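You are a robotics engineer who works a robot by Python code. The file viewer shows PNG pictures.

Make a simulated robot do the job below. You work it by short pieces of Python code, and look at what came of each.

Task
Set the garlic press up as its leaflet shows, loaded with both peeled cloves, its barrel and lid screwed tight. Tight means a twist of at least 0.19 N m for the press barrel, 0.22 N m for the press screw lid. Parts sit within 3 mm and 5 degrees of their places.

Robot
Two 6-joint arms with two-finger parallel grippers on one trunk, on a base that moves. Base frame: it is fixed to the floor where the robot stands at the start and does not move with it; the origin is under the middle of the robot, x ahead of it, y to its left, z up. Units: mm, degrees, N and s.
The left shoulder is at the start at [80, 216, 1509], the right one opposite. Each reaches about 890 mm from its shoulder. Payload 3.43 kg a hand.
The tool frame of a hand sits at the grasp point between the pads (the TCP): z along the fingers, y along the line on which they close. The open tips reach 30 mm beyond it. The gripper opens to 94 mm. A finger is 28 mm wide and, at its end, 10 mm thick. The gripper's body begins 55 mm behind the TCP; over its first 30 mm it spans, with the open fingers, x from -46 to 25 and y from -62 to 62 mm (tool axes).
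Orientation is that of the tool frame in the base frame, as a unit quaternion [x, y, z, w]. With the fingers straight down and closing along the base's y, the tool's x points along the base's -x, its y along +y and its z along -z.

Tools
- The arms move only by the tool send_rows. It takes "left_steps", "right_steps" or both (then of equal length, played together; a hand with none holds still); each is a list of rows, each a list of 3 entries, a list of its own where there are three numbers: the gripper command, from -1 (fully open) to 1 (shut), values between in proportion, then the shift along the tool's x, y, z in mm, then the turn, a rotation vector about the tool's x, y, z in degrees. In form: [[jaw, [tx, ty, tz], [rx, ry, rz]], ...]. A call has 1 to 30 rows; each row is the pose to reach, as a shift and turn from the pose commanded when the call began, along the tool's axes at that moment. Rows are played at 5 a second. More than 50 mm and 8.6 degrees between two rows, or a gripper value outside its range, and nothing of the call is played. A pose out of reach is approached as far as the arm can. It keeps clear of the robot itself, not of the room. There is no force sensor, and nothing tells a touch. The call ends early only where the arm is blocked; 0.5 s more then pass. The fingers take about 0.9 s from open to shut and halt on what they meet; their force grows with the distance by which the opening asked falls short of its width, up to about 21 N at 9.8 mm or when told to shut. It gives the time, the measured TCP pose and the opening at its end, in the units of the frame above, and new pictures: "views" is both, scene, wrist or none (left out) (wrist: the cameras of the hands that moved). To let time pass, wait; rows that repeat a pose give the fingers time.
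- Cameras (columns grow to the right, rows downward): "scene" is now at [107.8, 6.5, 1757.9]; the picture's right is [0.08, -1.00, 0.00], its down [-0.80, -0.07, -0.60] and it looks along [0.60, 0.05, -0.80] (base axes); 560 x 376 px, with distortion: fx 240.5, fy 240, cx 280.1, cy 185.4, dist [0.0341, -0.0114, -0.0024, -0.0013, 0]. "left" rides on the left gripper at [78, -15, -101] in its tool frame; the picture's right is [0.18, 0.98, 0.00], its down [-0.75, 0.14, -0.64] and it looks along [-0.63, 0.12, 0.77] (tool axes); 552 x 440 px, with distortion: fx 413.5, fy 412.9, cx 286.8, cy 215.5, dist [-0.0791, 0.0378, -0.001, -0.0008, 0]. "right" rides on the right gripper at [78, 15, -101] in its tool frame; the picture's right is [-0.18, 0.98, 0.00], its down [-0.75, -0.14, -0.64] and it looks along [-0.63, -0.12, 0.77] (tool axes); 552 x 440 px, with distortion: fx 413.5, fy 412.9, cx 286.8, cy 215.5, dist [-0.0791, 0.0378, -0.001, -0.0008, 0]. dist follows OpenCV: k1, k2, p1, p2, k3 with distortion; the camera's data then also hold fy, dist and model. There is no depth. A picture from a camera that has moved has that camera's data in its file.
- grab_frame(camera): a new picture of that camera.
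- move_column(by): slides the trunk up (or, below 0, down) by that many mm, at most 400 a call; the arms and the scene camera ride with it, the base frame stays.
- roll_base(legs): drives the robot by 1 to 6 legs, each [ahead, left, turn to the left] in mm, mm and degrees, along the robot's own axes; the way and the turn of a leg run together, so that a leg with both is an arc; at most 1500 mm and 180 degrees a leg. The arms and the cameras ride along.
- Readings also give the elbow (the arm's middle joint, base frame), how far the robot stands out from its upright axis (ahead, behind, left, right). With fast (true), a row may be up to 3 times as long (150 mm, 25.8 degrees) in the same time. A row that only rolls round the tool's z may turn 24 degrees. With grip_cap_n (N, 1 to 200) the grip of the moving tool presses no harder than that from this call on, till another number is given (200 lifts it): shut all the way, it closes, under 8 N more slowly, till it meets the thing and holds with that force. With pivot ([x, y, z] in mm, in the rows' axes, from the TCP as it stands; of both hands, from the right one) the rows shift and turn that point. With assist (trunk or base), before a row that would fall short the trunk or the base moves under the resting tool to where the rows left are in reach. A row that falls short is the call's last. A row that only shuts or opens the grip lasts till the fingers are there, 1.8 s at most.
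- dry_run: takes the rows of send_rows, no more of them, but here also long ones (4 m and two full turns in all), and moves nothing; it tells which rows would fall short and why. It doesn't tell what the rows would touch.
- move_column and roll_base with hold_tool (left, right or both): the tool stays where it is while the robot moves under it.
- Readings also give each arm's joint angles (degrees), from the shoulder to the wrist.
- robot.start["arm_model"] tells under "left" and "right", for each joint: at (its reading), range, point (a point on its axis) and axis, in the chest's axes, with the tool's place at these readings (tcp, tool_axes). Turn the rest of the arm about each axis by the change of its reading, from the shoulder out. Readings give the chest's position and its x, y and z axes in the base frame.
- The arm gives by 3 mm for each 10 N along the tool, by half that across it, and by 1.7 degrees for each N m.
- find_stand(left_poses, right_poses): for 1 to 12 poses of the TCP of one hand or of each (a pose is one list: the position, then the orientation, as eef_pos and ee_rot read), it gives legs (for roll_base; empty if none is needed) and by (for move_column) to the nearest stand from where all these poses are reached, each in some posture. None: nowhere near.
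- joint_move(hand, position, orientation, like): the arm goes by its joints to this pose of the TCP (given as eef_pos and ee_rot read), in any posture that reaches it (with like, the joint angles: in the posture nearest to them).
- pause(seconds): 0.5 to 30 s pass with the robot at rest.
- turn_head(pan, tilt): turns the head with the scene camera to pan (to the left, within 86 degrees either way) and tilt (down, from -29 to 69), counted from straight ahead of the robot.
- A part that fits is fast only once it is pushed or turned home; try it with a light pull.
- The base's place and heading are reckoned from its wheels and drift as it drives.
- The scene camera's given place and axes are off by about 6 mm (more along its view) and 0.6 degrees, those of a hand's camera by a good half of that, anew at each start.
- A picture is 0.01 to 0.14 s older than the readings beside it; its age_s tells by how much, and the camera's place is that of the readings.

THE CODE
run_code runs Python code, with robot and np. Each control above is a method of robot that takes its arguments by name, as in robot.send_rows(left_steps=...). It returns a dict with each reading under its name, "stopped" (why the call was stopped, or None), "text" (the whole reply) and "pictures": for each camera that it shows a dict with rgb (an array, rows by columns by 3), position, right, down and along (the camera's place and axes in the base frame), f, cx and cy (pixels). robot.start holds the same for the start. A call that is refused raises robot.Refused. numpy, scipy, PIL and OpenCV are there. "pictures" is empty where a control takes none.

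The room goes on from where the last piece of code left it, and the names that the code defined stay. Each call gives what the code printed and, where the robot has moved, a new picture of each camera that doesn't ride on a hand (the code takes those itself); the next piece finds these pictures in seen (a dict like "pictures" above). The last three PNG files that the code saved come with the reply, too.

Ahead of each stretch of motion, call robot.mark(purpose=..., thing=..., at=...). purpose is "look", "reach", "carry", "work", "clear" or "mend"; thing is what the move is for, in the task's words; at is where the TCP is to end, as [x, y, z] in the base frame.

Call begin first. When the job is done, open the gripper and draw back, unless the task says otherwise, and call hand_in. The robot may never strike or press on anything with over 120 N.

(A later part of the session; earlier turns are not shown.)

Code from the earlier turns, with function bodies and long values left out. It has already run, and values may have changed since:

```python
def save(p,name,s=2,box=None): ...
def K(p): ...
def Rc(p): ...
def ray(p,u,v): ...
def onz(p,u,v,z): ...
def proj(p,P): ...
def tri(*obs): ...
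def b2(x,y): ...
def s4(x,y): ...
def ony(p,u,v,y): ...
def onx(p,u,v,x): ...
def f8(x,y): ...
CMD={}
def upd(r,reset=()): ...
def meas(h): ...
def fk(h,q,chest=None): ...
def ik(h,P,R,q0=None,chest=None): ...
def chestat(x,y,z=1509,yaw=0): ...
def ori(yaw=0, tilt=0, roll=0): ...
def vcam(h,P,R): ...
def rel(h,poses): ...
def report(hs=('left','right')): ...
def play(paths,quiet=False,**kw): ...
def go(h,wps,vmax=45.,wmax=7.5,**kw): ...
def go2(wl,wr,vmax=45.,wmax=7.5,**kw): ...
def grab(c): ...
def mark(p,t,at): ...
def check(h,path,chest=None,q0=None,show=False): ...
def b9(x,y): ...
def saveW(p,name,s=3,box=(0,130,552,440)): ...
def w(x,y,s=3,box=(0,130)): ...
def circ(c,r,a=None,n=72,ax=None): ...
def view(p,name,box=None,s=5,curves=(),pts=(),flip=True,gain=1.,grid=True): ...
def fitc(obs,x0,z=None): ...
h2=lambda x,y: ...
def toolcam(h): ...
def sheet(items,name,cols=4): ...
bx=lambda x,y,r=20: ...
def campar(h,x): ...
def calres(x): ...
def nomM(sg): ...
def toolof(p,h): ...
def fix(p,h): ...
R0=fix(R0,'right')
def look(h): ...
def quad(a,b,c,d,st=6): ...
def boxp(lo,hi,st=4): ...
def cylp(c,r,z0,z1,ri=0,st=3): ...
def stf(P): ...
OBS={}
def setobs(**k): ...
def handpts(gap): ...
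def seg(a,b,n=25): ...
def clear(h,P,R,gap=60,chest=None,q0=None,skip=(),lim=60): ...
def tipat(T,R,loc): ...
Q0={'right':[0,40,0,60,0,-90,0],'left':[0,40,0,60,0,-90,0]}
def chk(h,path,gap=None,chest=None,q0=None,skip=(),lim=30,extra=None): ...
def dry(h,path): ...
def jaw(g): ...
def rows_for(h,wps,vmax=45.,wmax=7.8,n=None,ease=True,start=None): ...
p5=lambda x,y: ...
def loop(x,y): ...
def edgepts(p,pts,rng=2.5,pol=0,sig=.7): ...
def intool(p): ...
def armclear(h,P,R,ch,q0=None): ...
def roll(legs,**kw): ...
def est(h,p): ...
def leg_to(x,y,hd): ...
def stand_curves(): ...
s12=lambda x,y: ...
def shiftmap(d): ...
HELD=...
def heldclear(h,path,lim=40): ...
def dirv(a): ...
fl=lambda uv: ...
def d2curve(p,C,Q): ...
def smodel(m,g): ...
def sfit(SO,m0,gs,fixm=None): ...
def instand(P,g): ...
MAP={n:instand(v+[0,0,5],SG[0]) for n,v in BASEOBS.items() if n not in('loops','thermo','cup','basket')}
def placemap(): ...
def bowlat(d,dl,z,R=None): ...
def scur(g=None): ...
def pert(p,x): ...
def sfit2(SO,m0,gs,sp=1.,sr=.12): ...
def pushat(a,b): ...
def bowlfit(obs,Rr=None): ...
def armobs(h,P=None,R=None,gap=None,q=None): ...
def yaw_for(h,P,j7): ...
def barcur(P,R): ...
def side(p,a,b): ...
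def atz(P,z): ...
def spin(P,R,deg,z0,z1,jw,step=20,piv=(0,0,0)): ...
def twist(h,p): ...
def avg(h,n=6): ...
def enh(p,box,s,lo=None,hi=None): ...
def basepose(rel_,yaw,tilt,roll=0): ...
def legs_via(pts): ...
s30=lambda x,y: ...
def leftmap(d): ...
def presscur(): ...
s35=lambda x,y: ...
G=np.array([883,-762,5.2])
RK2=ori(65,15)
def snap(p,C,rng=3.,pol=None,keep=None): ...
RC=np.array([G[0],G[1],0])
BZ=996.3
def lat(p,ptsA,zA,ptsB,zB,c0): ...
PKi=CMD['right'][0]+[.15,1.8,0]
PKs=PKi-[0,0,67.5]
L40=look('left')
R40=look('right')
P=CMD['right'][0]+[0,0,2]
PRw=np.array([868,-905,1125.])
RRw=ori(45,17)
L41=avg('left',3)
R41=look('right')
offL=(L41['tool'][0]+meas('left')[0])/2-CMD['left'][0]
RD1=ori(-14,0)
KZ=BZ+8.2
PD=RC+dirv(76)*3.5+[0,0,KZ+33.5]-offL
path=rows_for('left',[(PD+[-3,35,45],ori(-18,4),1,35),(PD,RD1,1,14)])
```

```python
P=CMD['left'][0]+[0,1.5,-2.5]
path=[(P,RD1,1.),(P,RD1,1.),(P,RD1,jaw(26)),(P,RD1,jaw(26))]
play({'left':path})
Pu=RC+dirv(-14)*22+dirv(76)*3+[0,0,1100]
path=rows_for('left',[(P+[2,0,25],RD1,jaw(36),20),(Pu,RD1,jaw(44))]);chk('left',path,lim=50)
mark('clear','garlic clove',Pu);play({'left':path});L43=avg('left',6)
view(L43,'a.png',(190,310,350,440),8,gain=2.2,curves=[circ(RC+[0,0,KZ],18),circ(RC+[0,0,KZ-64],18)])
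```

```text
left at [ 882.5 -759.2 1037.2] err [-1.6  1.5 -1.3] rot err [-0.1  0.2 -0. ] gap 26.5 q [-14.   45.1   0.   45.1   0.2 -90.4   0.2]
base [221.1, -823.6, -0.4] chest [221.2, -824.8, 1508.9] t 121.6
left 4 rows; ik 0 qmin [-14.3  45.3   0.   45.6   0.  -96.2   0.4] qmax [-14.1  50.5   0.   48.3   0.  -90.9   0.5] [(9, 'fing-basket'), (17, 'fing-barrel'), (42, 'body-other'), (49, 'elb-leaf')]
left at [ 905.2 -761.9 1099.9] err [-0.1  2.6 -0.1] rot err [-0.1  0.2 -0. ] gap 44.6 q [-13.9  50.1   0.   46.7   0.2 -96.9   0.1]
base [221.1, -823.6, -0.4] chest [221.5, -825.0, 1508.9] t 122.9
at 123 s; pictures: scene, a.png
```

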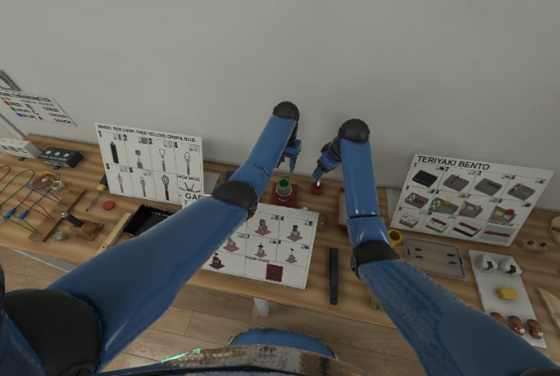

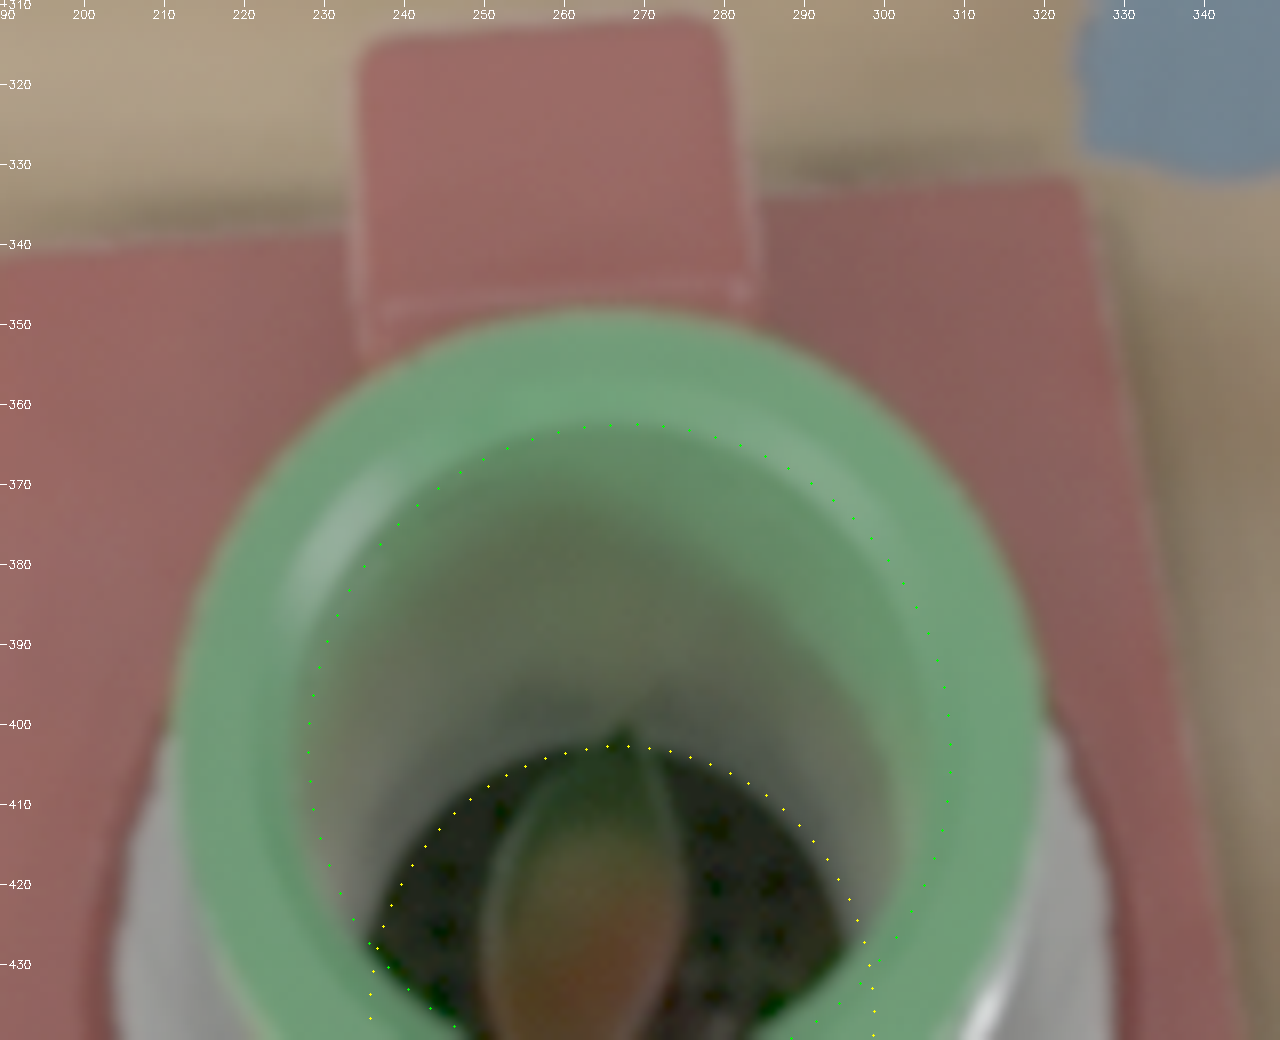

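```python
S44=grab('scene');vv=view(S44,'a.png',(95,195,195,275),12,flip=False,gain=1.3,curves=[circ([568,-231,905],27)])
print([onz(R0,*h2(*q),908) for q in[(484,322),(626,297),(632,340),(492,366)]],onz(R0,*h2(556,300),880))
vt=view(R0,'b.png',(220,240,330,310),12,gain=2)
```

```text
[array([ 570.1, -219.5,  908. ]), array([ 569.1, -168.3,  908. ]), array([ 587.2, -168.7,  908. ]), array([ 589.3, -221.4,  908. ])] [ 582.  -196.3  880. ]
at 123 s; pictures: a.png, b.png
```

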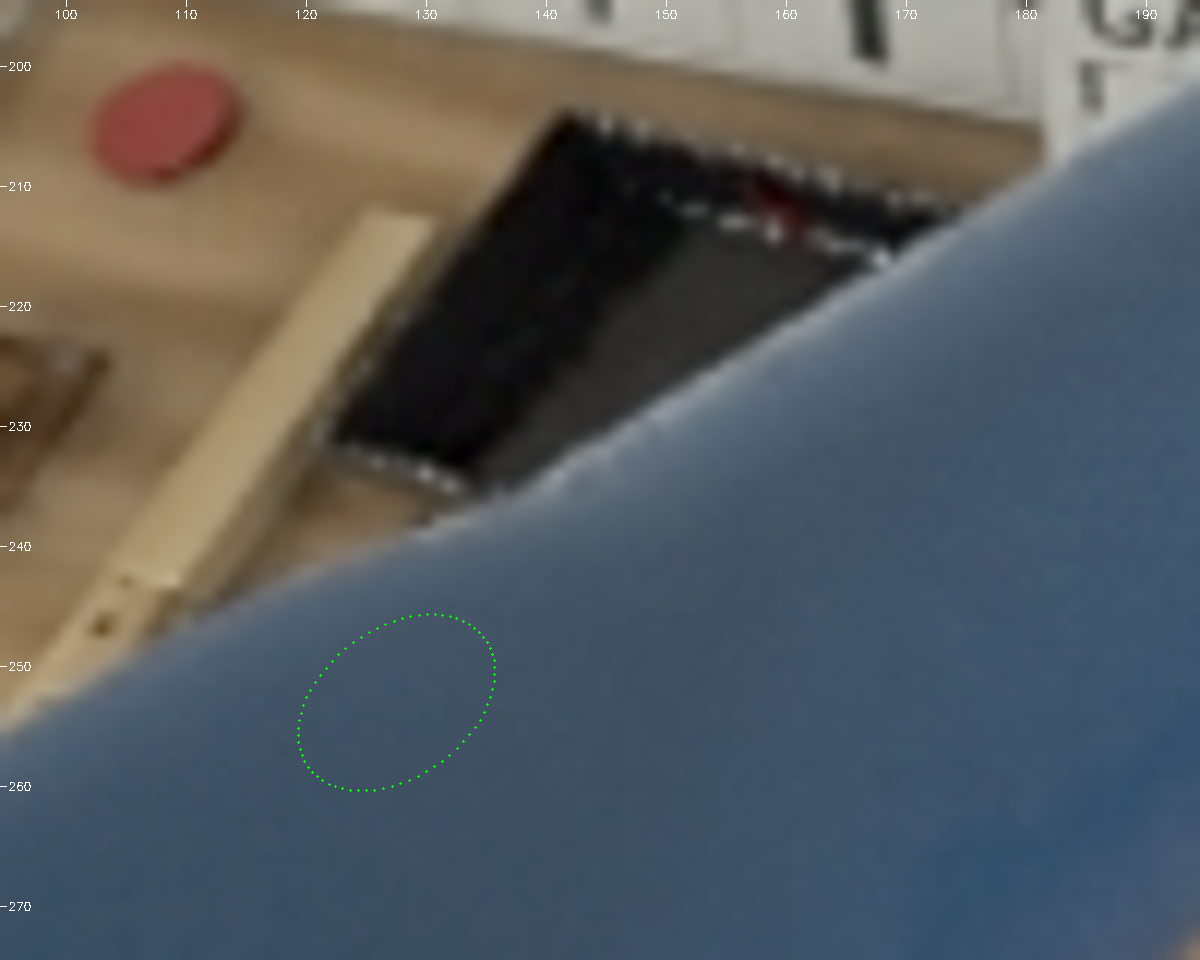

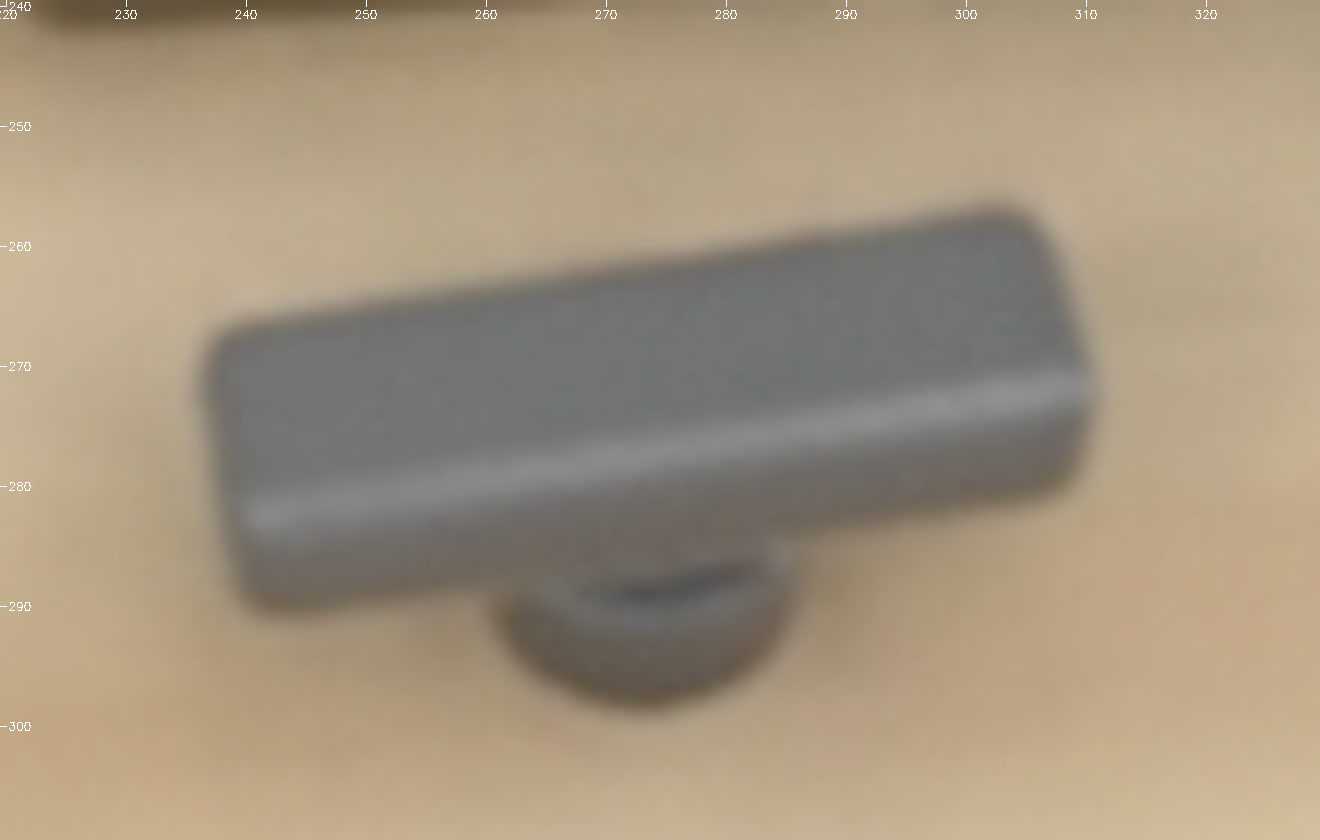

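```python
print('socket',fitc([(R0,[vt(*q) for q in[(492,605),(515,660),(570,700),(645,713),(720,695),(775,650),(797,590)]])],[585,-196,10,880],880))
for z in(905,910,915):print(z,[onz(R0,*vt(*q),z)[:2] for q in[(205,335),(1030,200),(1095,385),(230,522)]])
print('stick holes',onz(S44,*vv(103,625),895),'first visit',onz(R0,395.5,141.5,895),'box corner',onz(S44,*vv(328,440),930))
TH=np.array([569,-229,910.]);RT=ori(90,0)
MAP['bentobox']=instand(boxp([615,-370,880],[770,-185,935],6),G);placemap();setobs(other=armobs('right'))
wl=[([870,-610,1135],ori(8,4),jaw(44)),([760,-360,1115],ori(48,8),jaw(44)),([615,-262,1040],ori(76,3),jaw(44)),(TH+[0,0,68],RT,jaw(44))]
PRc,RRc=basepose([615,-170,1225],4,26,0);wr=[([850,-960,1190],ori(20,22),jaw(55)),(PRc,RRc,jaw(46))]
pl=rows_for('left',wl);pr=rows_for('right',wr,vmax=30,wmax=5)
chk('left',pl,lim=60);OBS.pop('other');chk('right',pr,lim=60);dry('left',pl);dry('right',pr)
```

```text
socket (array([ 583.5, -196.4,   10.1,  880. ]), 0.11)
905 [array([ 590.6, -170. ]), array([ 591.3, -222.2]), array([ 577.2, -222.8]), array([ 577.1, -169.6])]
910 [array([ 587.2, -169.8]), array([ 587.9, -221. ]), array([ 574.1, -221.5]), array([ 574. , -169.4])]
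915 [array([ 583.9, -169.6]), array([ 584.6, -219.7]), array([ 571.1, -220.3]), array([ 571. , -169.2])]
stick holes [ 582.  -124.4  895. ] first visit [ 581.8 -108.5  895. ] box corner [ 635.8 -186.3  930. ]
left 17 rows; ik 0 qmin [ -12.1   17.4    0.    52.9   -2.8 -111.9    1.7] qmax [ 55.2  47.6   0.   93.6   0.  -98.1  35.1] [(19, 'fing-bentobox'), (34, 'cam-leaf')]
right 10 rows; ik 0 qmin [ -10.    27.6    0.    83.2   -0.6 -110.4  -29.8] qmax [  -5.1   32.5    0.   108.8    9.4 -100.7    0.9] []
every row is in reach
every row is in reach
at 123 s; pictures: scene
```

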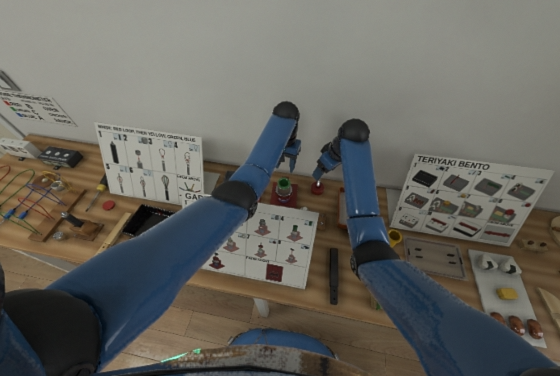

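```python
TH=np.array([571,-226,906.]);wl[-1]=(TH+[0,0,72],RT,jaw(44));pl=rows_for('left',wl)
mark('reach','T handle',TH+[0,0,16]);play({'left':pl,'right':pr});L45=avg('left',3);print(L45['tool'][0])
v45=view(L45,'a.png',(170,230,370,420),6,gain=1.8,curves=[circ(TH,26.5)])
```

```text
left at [ 566.1 -223.   977.9] err [-4.9  3.  -0.1] rot err [-0.2  0.1 -0.2] gap 44.6 q [ 55.8  18.6   0.   79.1   0.1 -97.9  34.3]
right at [ 834.9 -995.  1223.2] err [ 0.   2.9 -1.8] rot err [-0.1  0.3  0. ] gap 45.9 q [  -5.3   27.9    0.   108.5   -0.8 -110.7    1. ]
base [221.1, -823.6, -0.4] chest [220.1, -823.5, 1507.7] t 126.8
[ 568.  -221.8  976.9]
at 127 s; pictures: scene, a.png
```

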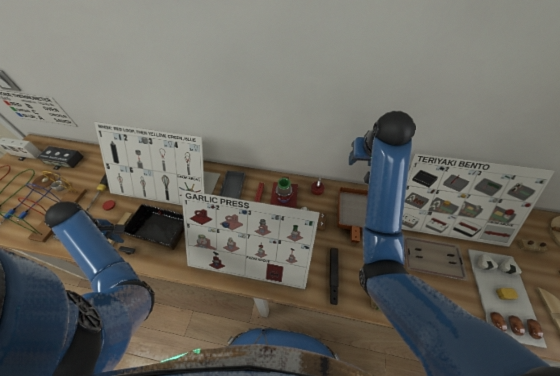

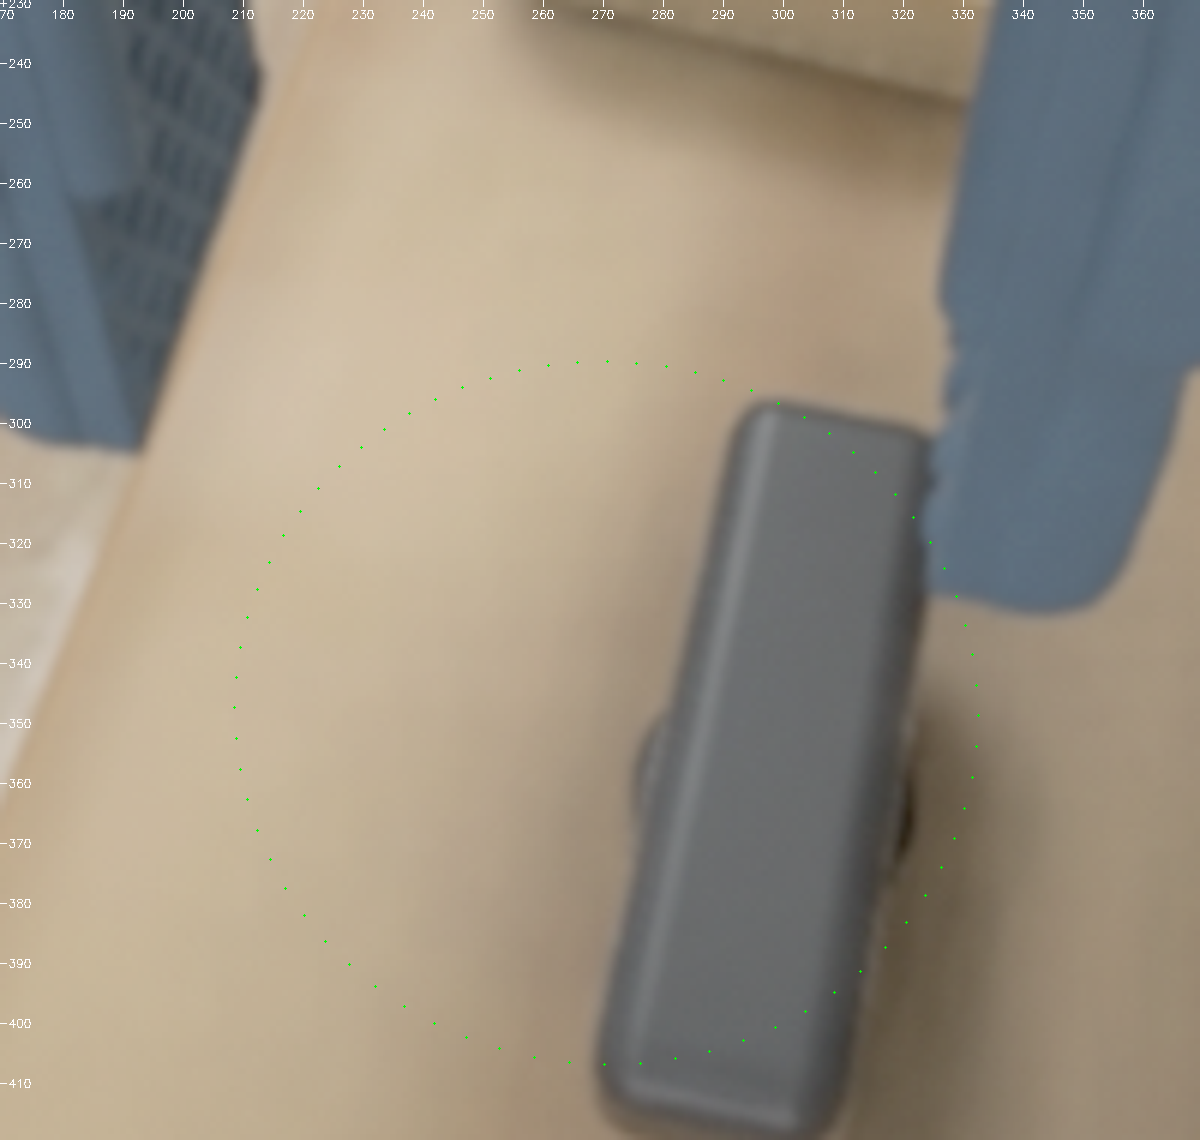

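```python
for z in(900,903,906,909):
    l1,l2,r1,r2,f1,f2,n1_,n2_=[onz(L45,*v45(*q),z) for q in[(728,440),(598,1060),(925,610),(852,1070),(790,400),(915,425),(630,1100),(795,1128)]]
    ax=(l1-l2)/np.linalg.norm(l1-l2)+(r1-r2)/np.linalg.norm(r1-r2);ax/=np.linalg.norm(ax);nn=np.array([ax[1],-ax[0],0])
    a0,a1=((n1_+n2_)/2)@ax,((f1+f2)/2)@ax;b0,b1=((l1+l2)/2)@nn,((r1+r2)/2)@nn
    print(z,'yaw',round(np.degrees(np.arctan2(ax[1],ax[0])),1),'len',round(a1-a0,1),'wid',round(b1-b0,1),'c',ax*(a0+a1)/2+nn*(b0+b1)/2)
print('socket sides',[onz(L45,*v45(*q),z) for z in(880,892) for q in[(633,790),(914,815)]])
view(L45,'a.png',(130,130,552,440),3,gain=1.5)
```

```text
900 yaw 87.8 len 54.9 wid 17.0 c [ 584.3 -224.9    0. ]
903 yaw 87.8 len 54.0 wid 16.7 c [ 584.2 -226.1    0. ]
906 yaw 87.8 len 53.0 wid 16.4 c [ 584.2 -227.4    0. ]
909 yaw 87.8 len 52.1 wid 16.1 c [ 584.2 -228.7    0. ]
socket sides [array([ 573. , -223.4,  880. ]), array([ 595.4, -221.4,  880. ]), array([ 573.6, -228.1,  892. ]), array([ 594.6, -226.2,  892. ])]
at 127 s; pictures: a.png
```

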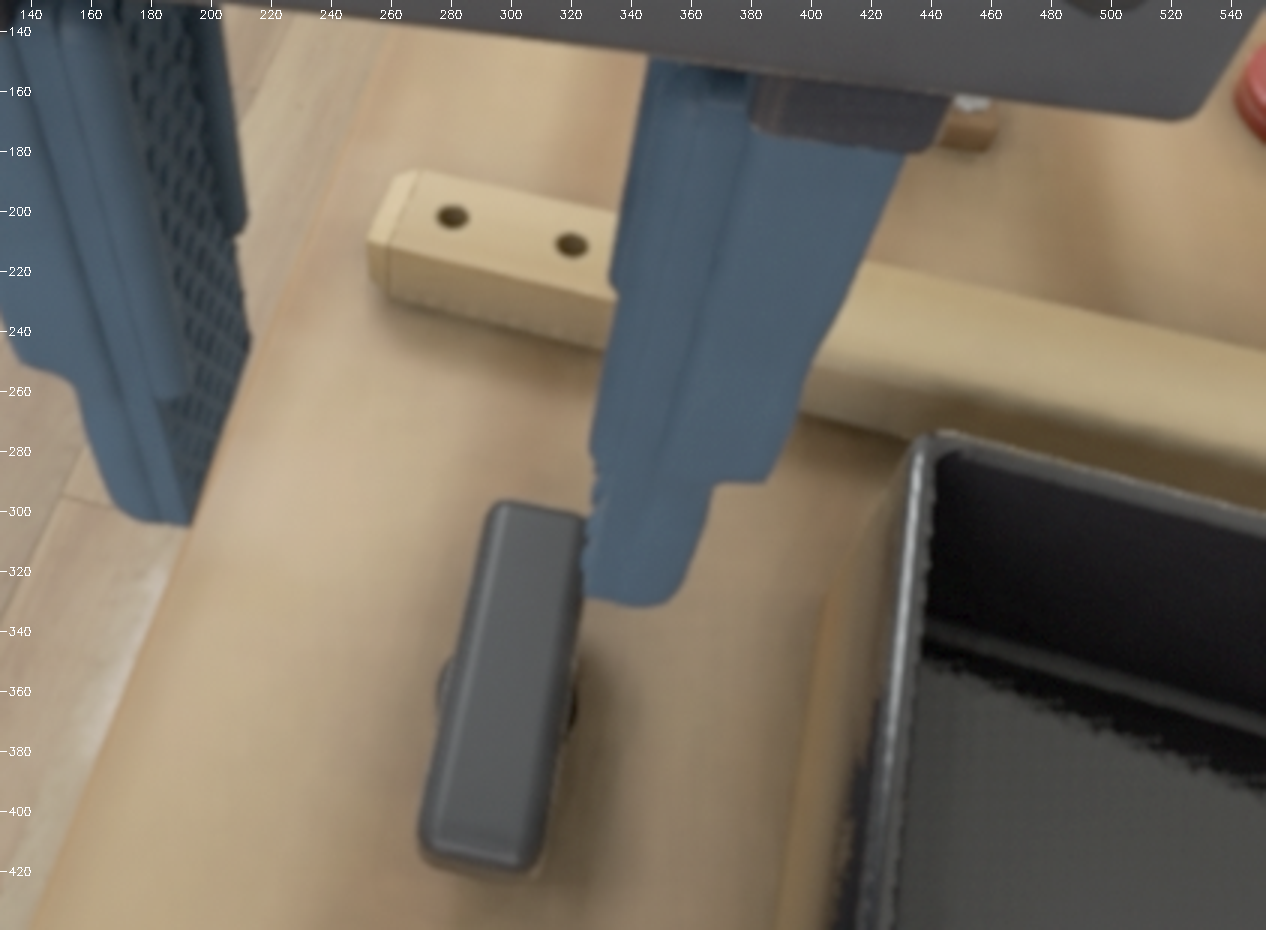

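```python
RT=ori(87.9,0);PTd=np.array([584.1,-227.2,924.6]);offL=(2*L45['tool'][0]+meas('left')[0])/3-CMD['left'][0];print(offL)
PT=PTd-offL
path=rows_for('left',[(PT+[-1,0,28],RT,jaw(36),14),(PT,RT,jaw(33),10)])
play({'left':path},grip_cap_n=200);L46=look('left');print(L46['tool'][0])
v46=view(L46,'a.png',(180,190,350,370),6,gain=1.8,curves=[circ([584.2,-227.3,906],26.5)])
```

```text
[-3.6  3.8 -0.8]
left at [ 586.8 -228.9  925. ] err [-0.9  2.1 -0.4] rot err [-0.2  0.   0.3] gap 33.1 q [ 53.6  20.3   0.   67.    0.2 -87.4  34.8]
base [221.1, -823.6, -0.4] chest [219.9, -823.9, 1507.7] t 128.7
[ 586.1 -227.8  924.1]
at 129 s; pictures: scene, a.png
```

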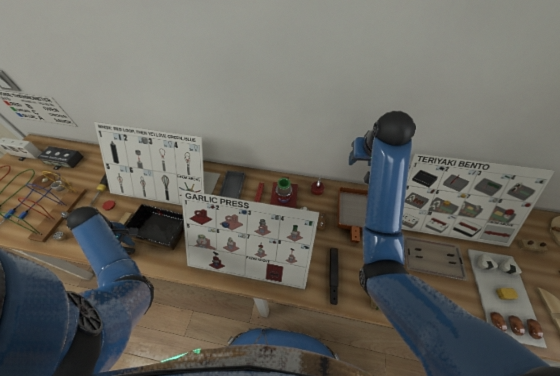

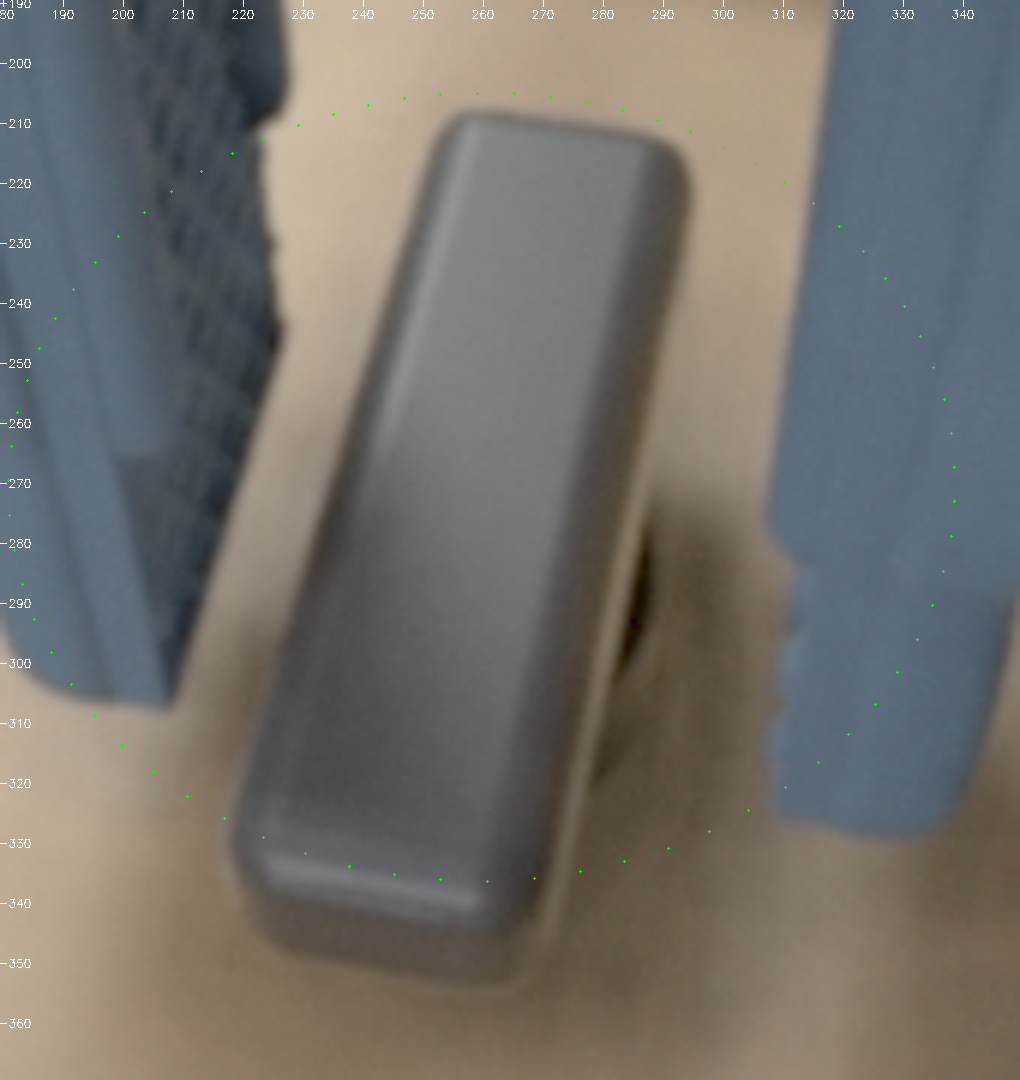

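```python
print({k:(np.array(v).shape) for k,v in MAP.items()})
```

```text
{'leaf': (3922, 3), 'foot': (900, 3), 'whisk': (3869, 3), 'wall': (8640, 3), 'ring': (2041, 3), 'col': (550, 3), 'plate': (8438, 3), 'piston': (705, 3), 'lid': (1714, 3), 'block': (758, 3), 'pan': (1684, 3), 'bento': (2184, 3), 'yellow': (1806, 3), 'bowl': (1309, 3), 'barrel': (2237, 3), 'basket': (506, 3), 'bentobox': (2492, 3)}
at 129 s; pictures: none, as the robot has not moved
```

```python
np.set_printoptions(precision=1,suppress=True)
L47=avg('left',4)
print(L47['tool'][0], L47['tool'][1].as_euler('xyz',degrees=True))
c=np.array([584.2,-227.3]);u=dirv(87.8)[:2];n=np.array([-u[1],u[0]])
def rect(c,u,L,W,z):
    n=np.array([-u[1],u[0]]);P=[np.r_[c+a*L/2*u+b*W/2*n,z] for a,b in[(1,1),(1,-1),(-1,-1),(-1,1),(1,1)]]
    return np.vstack([seg(P[i],P[i+1],15) for i in range(4)])
v47=view(L47,'a.png',box=(120,130,450,400),s=4,curves=[rect(c,u,53,16,906)],gain=1.8)
S=grab('scene');view(S,'b.png',box=(0,0,560,376),s=2.5,flip=False)
```

```text
[ 586.1 -227.8  924.1] [-179.9   -0.1  -91.9]
at 129 s; pictures: a.png, b.png
```

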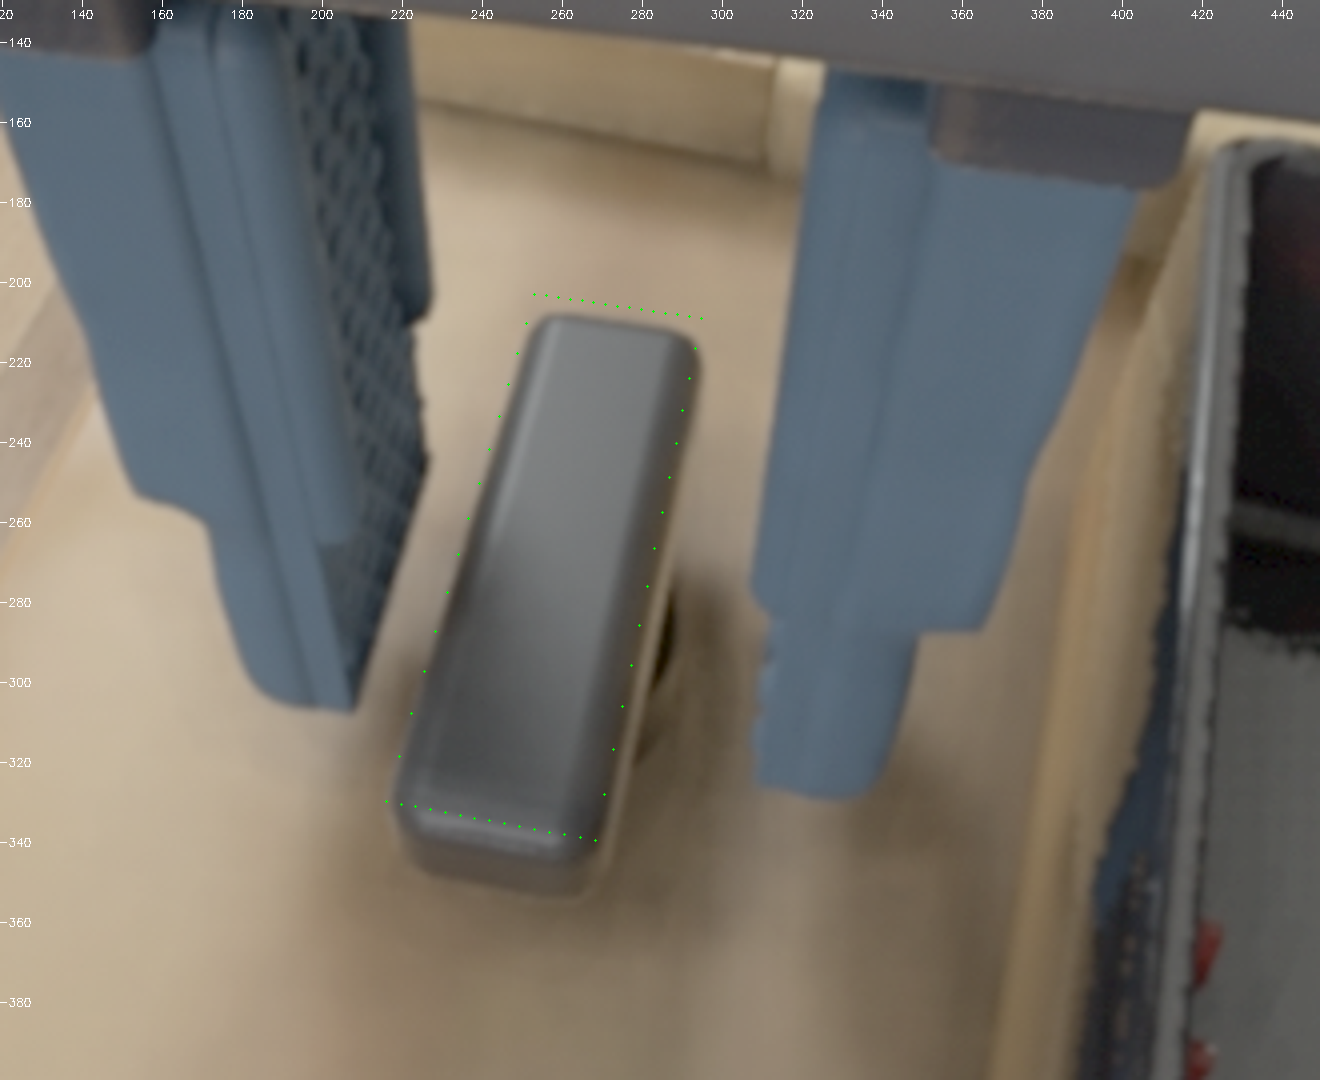

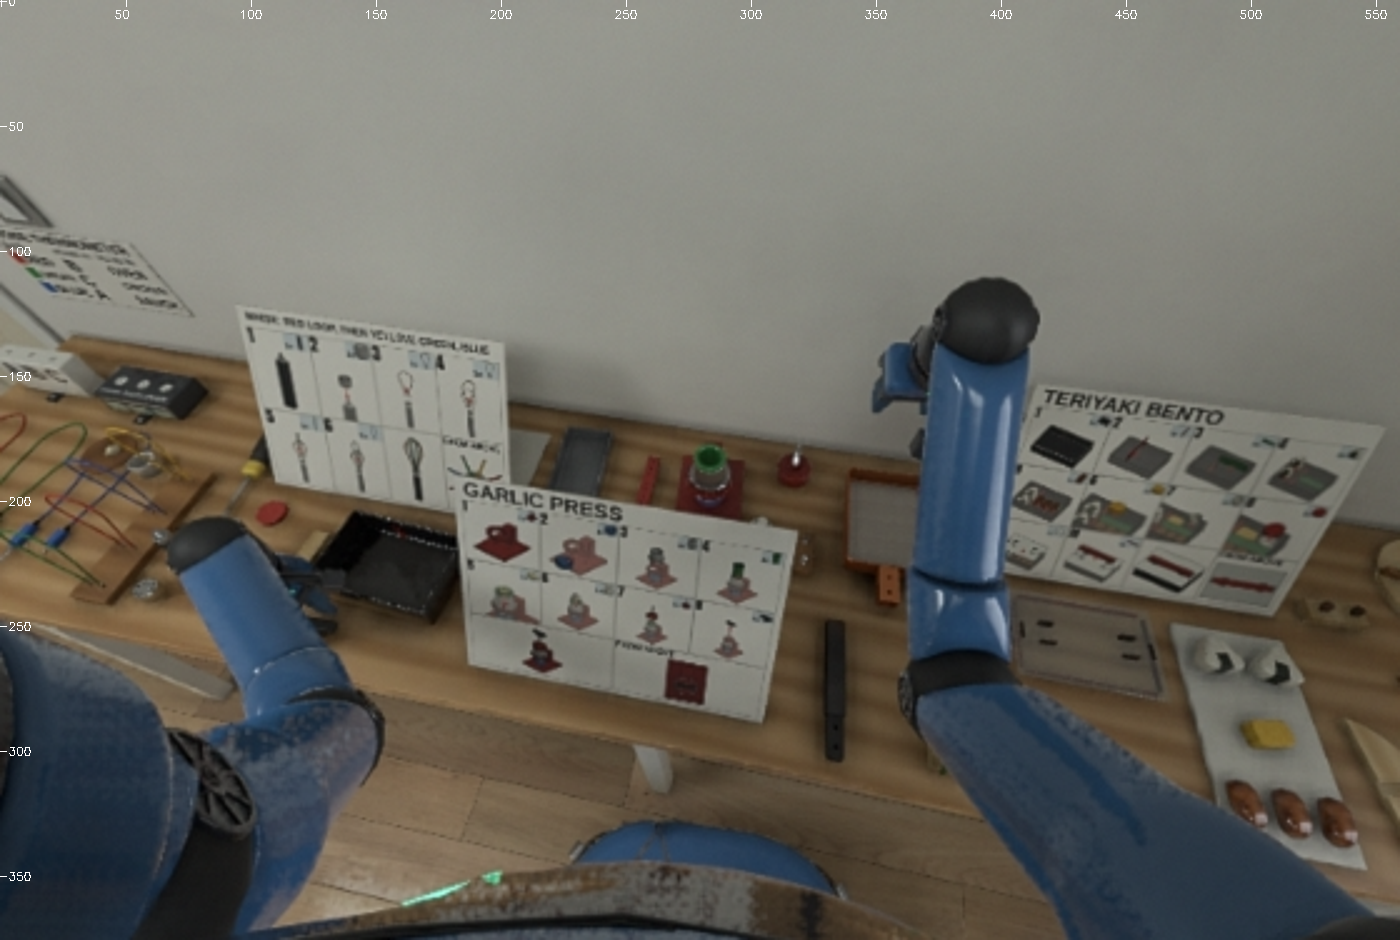

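```python
P,R=CMD['left']
P2=P+np.array([-1.8,-0.5,0])
mark('reach','T handle',P2)
r=play({'left':[(P2,R,jaw(22)),(P2,R,1.0)]})
L48=avg('left',3)
v48=view(L48,'a.png',box=(120,130,450,400),s=4,curves=[rect(c,u,53,16,906)],gain=1.8)
print(L48['tool'][0])
```

```text
left at [ 584.  -227.9  924.1] err [-1.9  3.6 -1.3] rot err [-0.2  0.   0.3] gap 17.3 q [ 53.9  20.    0.   67.4   0.2 -87.5  34.5]
base [221.1, -823.6, -0.4] chest [220.0, -823.9, 1507.7] t 129.6
[ 584.1 -227.3  924.2]
at 130 s; pictures: scene, a.png
```

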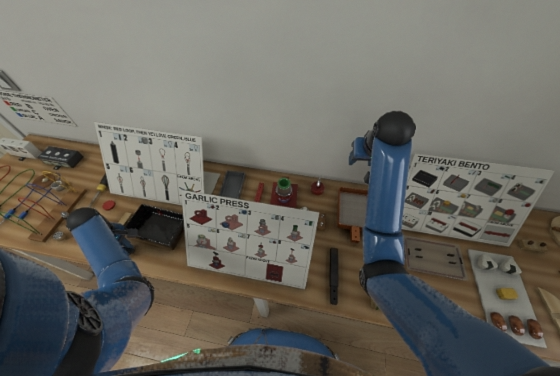

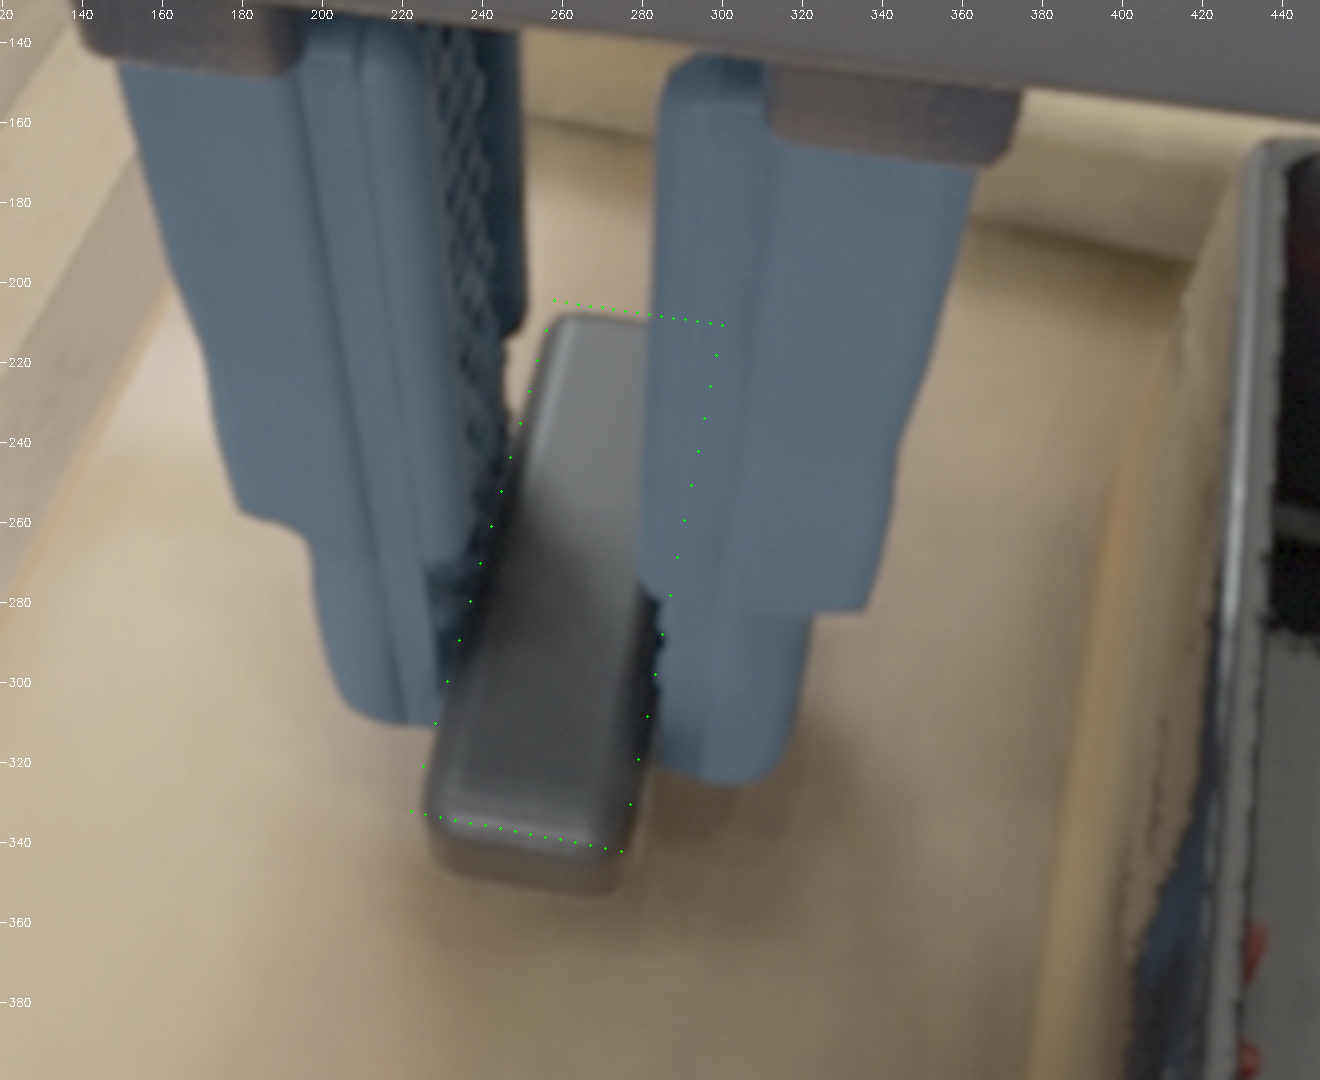

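```python
Pt,Rt=L48['tool']
Tw=np.vstack([rect(c+[0,-0.7],u,53,16,906),rect(c+[0,-0.7],u,53,16,892),circ([c[0],c[1]-.7,880],10.5,n=24)])
HELD['left']=Rt.inv().apply(Tw-Pt)
print(Rt.inv().apply(np.r_[c+[0,-.7],880]-Pt))
print(list(OBS.keys()))
placemap()
Pc,Rcar=basepose([620,230,1225],-6,26)
P,R=CMD['left']
wp=[(atz(P,975),R,1.0,35),([618,-262,1075],ori(72,4),1.0),([735,-370,1180],ori(42,14),1.0),(Pc,Rcar,1.0)]
path=rows_for('left',wp)
chk('left',path,gap=17,lim=45);heldclear('left',path,lim=60);dry('left',path)
```

```text
[ 0.6 -0.1 44.2]
['leaf', 'foot', 'whisk', 'wall', 'ring', 'col', 'plate', 'piston', 'lid', 'block', 'pan', 'bento', 'yellow', 'bowl', 'barrel', 'basket', 'bentobox']
left 16 rows; ik 13.9 qmin [   2.9   18.5    0.    72.    -3.8 -115.    -6.7] qmax [ 53.1  28.5   0.  109.    4.2 -91.3  35. ] [(7, 'fing-bentobox'), (33, 'fing-table')]
held {'bentobox': 19, 'leaf': 52}
left hand would fall short: row 7, 8, 9, 10, 11, 12 (row 7: joint 5 at its end (1 is at the shoulder); short by 44.0 mm and 7.0 degrees; another posture of the arm reaches the last pose; with assist the robot looks for a place from which the rows are in reach)
at 130 s; pictures: scene
```

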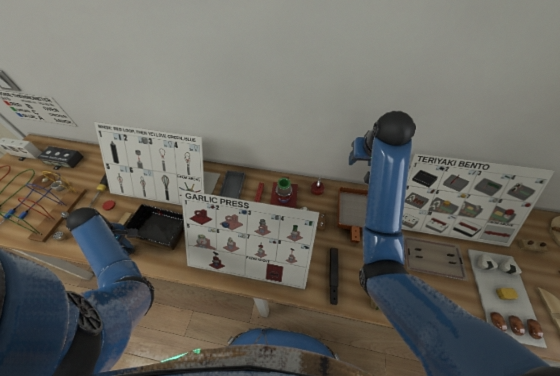

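```python
wp=[(atz(P,970),R,1.0,35),([622,-258,1055],ori(72,9),1.0),([740,-365,1170],ori(42,24),1.0),(Pc,Rcar,1.0)]
path=rows_for('left',wp)
chk('left',path,gap=17,lim=45);heldclear('left',path,lim=60);ok=dry('left',path)
if ok:
    mark('carry','T handle',Pc)
    r=play({'left':path})
    L49=avg('left',3)
    v49=view(intool(L49),'a.png',box=(120,130,450,400),s=3,curves=[HELD['left']],gain=1.8)
```

```text
left 16 rows; ik 0 qmin [   2.9   16.5    0.    72.    -6.5 -111.    -6.7] qmax [ 53.1  28.5   0.  111.7   4.2 -91.3  35. ] [(7, 'fing-bentobox'), (33, 'fing-table')]
held {'bentobox': 18, 'leaf': 58}
every row is in reach
left at [ 842.1 -596.2 1225.7] err [-0.6  1.7  0.7] rot err [-0.1  0.1  0.3] gap 17.1 q [   3.2   28.3    0.   107.7    4.3 -110.4   -6.7]
base [221.1, -823.6, -0.4] chest [219.9, -823.6, 1507.7] t 133.3
at 133 s; pictures: scene, a.png
```

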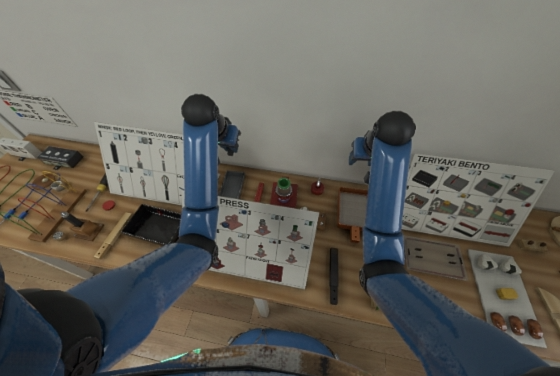

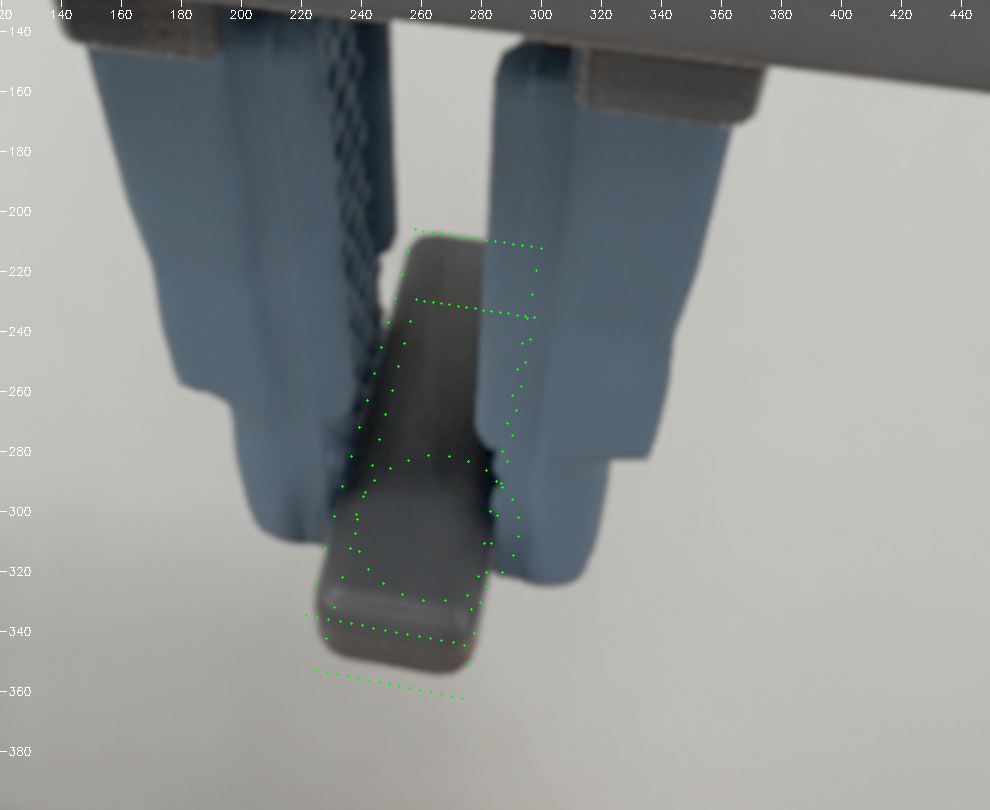

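```python
print(onz(S,88,276,0), onz(S,265,314,0))
S2=grab('scene')
view(S2,'b.png',box=(0,90,200,300),s=5,flip=False,gain=1.3)
print(np.array(S2['position']))
leftmap([8,-17,5])
for by in (200,240,280):
  for yw in (-20,-20+180):
    ch=chestat(315,by,1508)
    print(by,yw,clear('right',[833,306,917],ori(yw,0),29,ch,Q0['right']))
print(proj(S2,[833,306,891]))
```

```text
[633.2 575.5   0. ] [ 555.6 -686.3    0. ]
[ 326.9 -814.4 1756.6]
200 -20 (array([-36.3,  36.8,   0. ,  38.2,   0. , -75. ,  56.3]), 0.0, [(7, 'fing-table'), (36, 'fing-cup')])
200 160 (array([ -36.3,   36.8,    0. ,   38.1,    0. ,  -75. , -123.7]), 0.0, [(7, 'fing-table'), (36, 'fing-cup')])
240 -20 (array([-32.7,  30.3,   0. ,  49.6,   0. , -79.9,  52.7]), 0.0, [(7, 'fing-table'), (36, 'fing-cup')])
240 160 (array([ -32.7,   30.3,    0. ,   49.6,    0. ,  -79.9, -127.3]), 0.0, [(7, 'fing-table'), (36, 'fing-cup')])
280 -20 (array([-28.9,  25.6,   0. ,  57.4,   0. , -83. ,  48.9]), 0.0, [(7, 'fing-table'), (36, 'fing-cup')])
280 160 (array([ -28.9,   25.6,    0. ,   57.4,    0. ,  -83. , -131.1]), 0.0, [(7, 'fing-table'), (36, 'fing-cup')])
[[ 42.4 180.6]]
at 133 s; pictures: b.png
```

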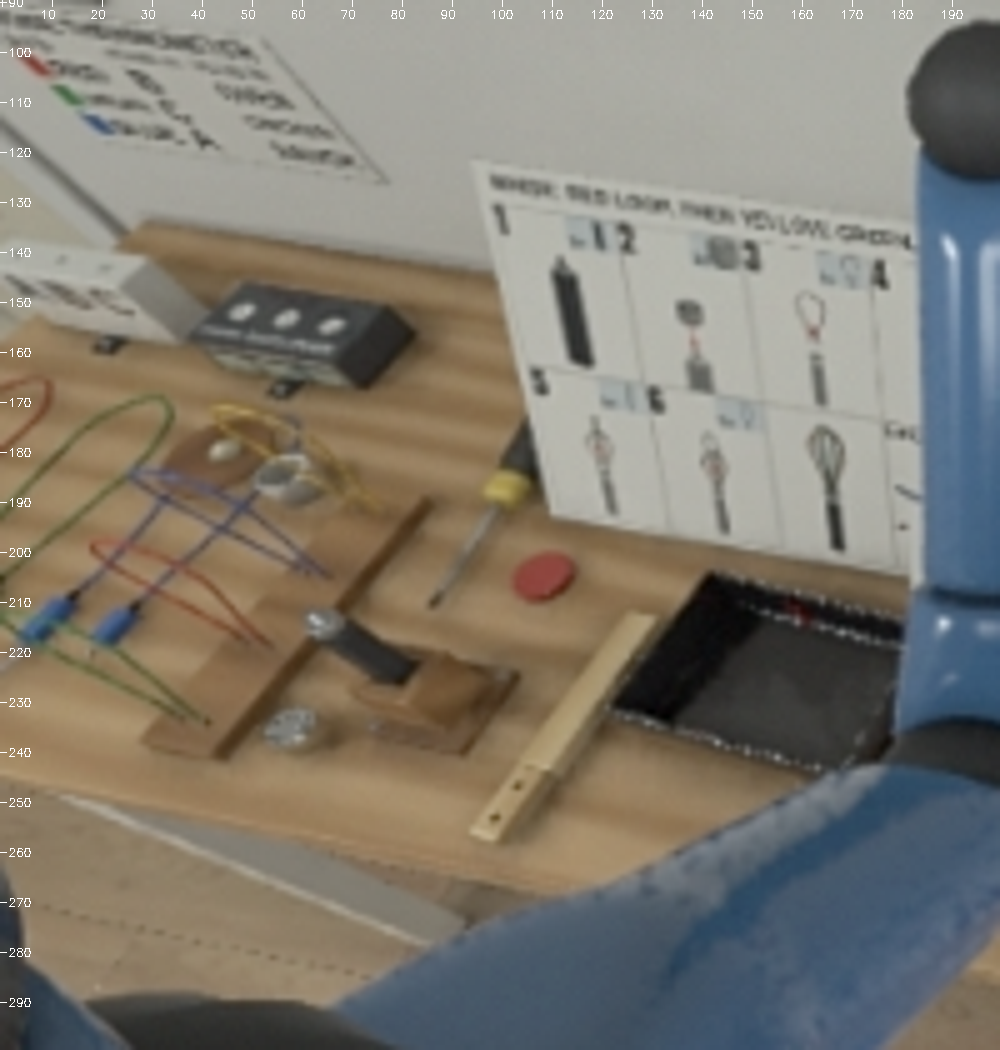

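```python
ch=chestat(315,280,1508)
print(clear('left',[935,510,1225],ori(-6,26),17,ch,Q0['left']))
print(clear('right',[930,105,1225],ori(6,26),46,ch,Q0['right']))
lg=legs_via([(215,-330,0),(315,280,0)]);print(lg)
mark('reach','garlic clove 2',[833,306,917])
r=roll(lg)
S3=grab('scene');vS3=view(S3,'b.png',box=(160,130,400,330),s=5,flip=False,gain=1.3,pts=proj(S3,[[833,306,891]]))
```

```text
(array([   3. ,   28.3,    0. ,  107.7,    4.2, -110.2,   -6.7]), 0.0, [])
(array([  -4. ,   27.7,    0. ,  108.7,    0.9, -110.4,   -1.5]), 0.0, [])
[[np.float64(-7.8229642619985285), np.float64(493.57670219271847), 0.4], [np.float64(100.0), np.float64(610.0), 0]]
stopped None
left at [ 941.5  515.7 1223.9] err [-0.8 -0.1 -0. ] rot err [-0. -0. -0.] gap 17.1 q [   3.5   28.2    0.   107.7    4.8 -110.4   -7.1]
right at [ 929.3  114.7 1224.7] err [-0.4  0.5 -0. ] rot err [-0.  0. -0.] gap 45.9 q [  -5.3   28.     0.   108.4   -0.8 -110.7    1. ]
base [317.8, 296.4, -1.4] chest [318.1, 298.1, 1508.0] t 140.3
at 140 s; pictures: scene, b.png
```

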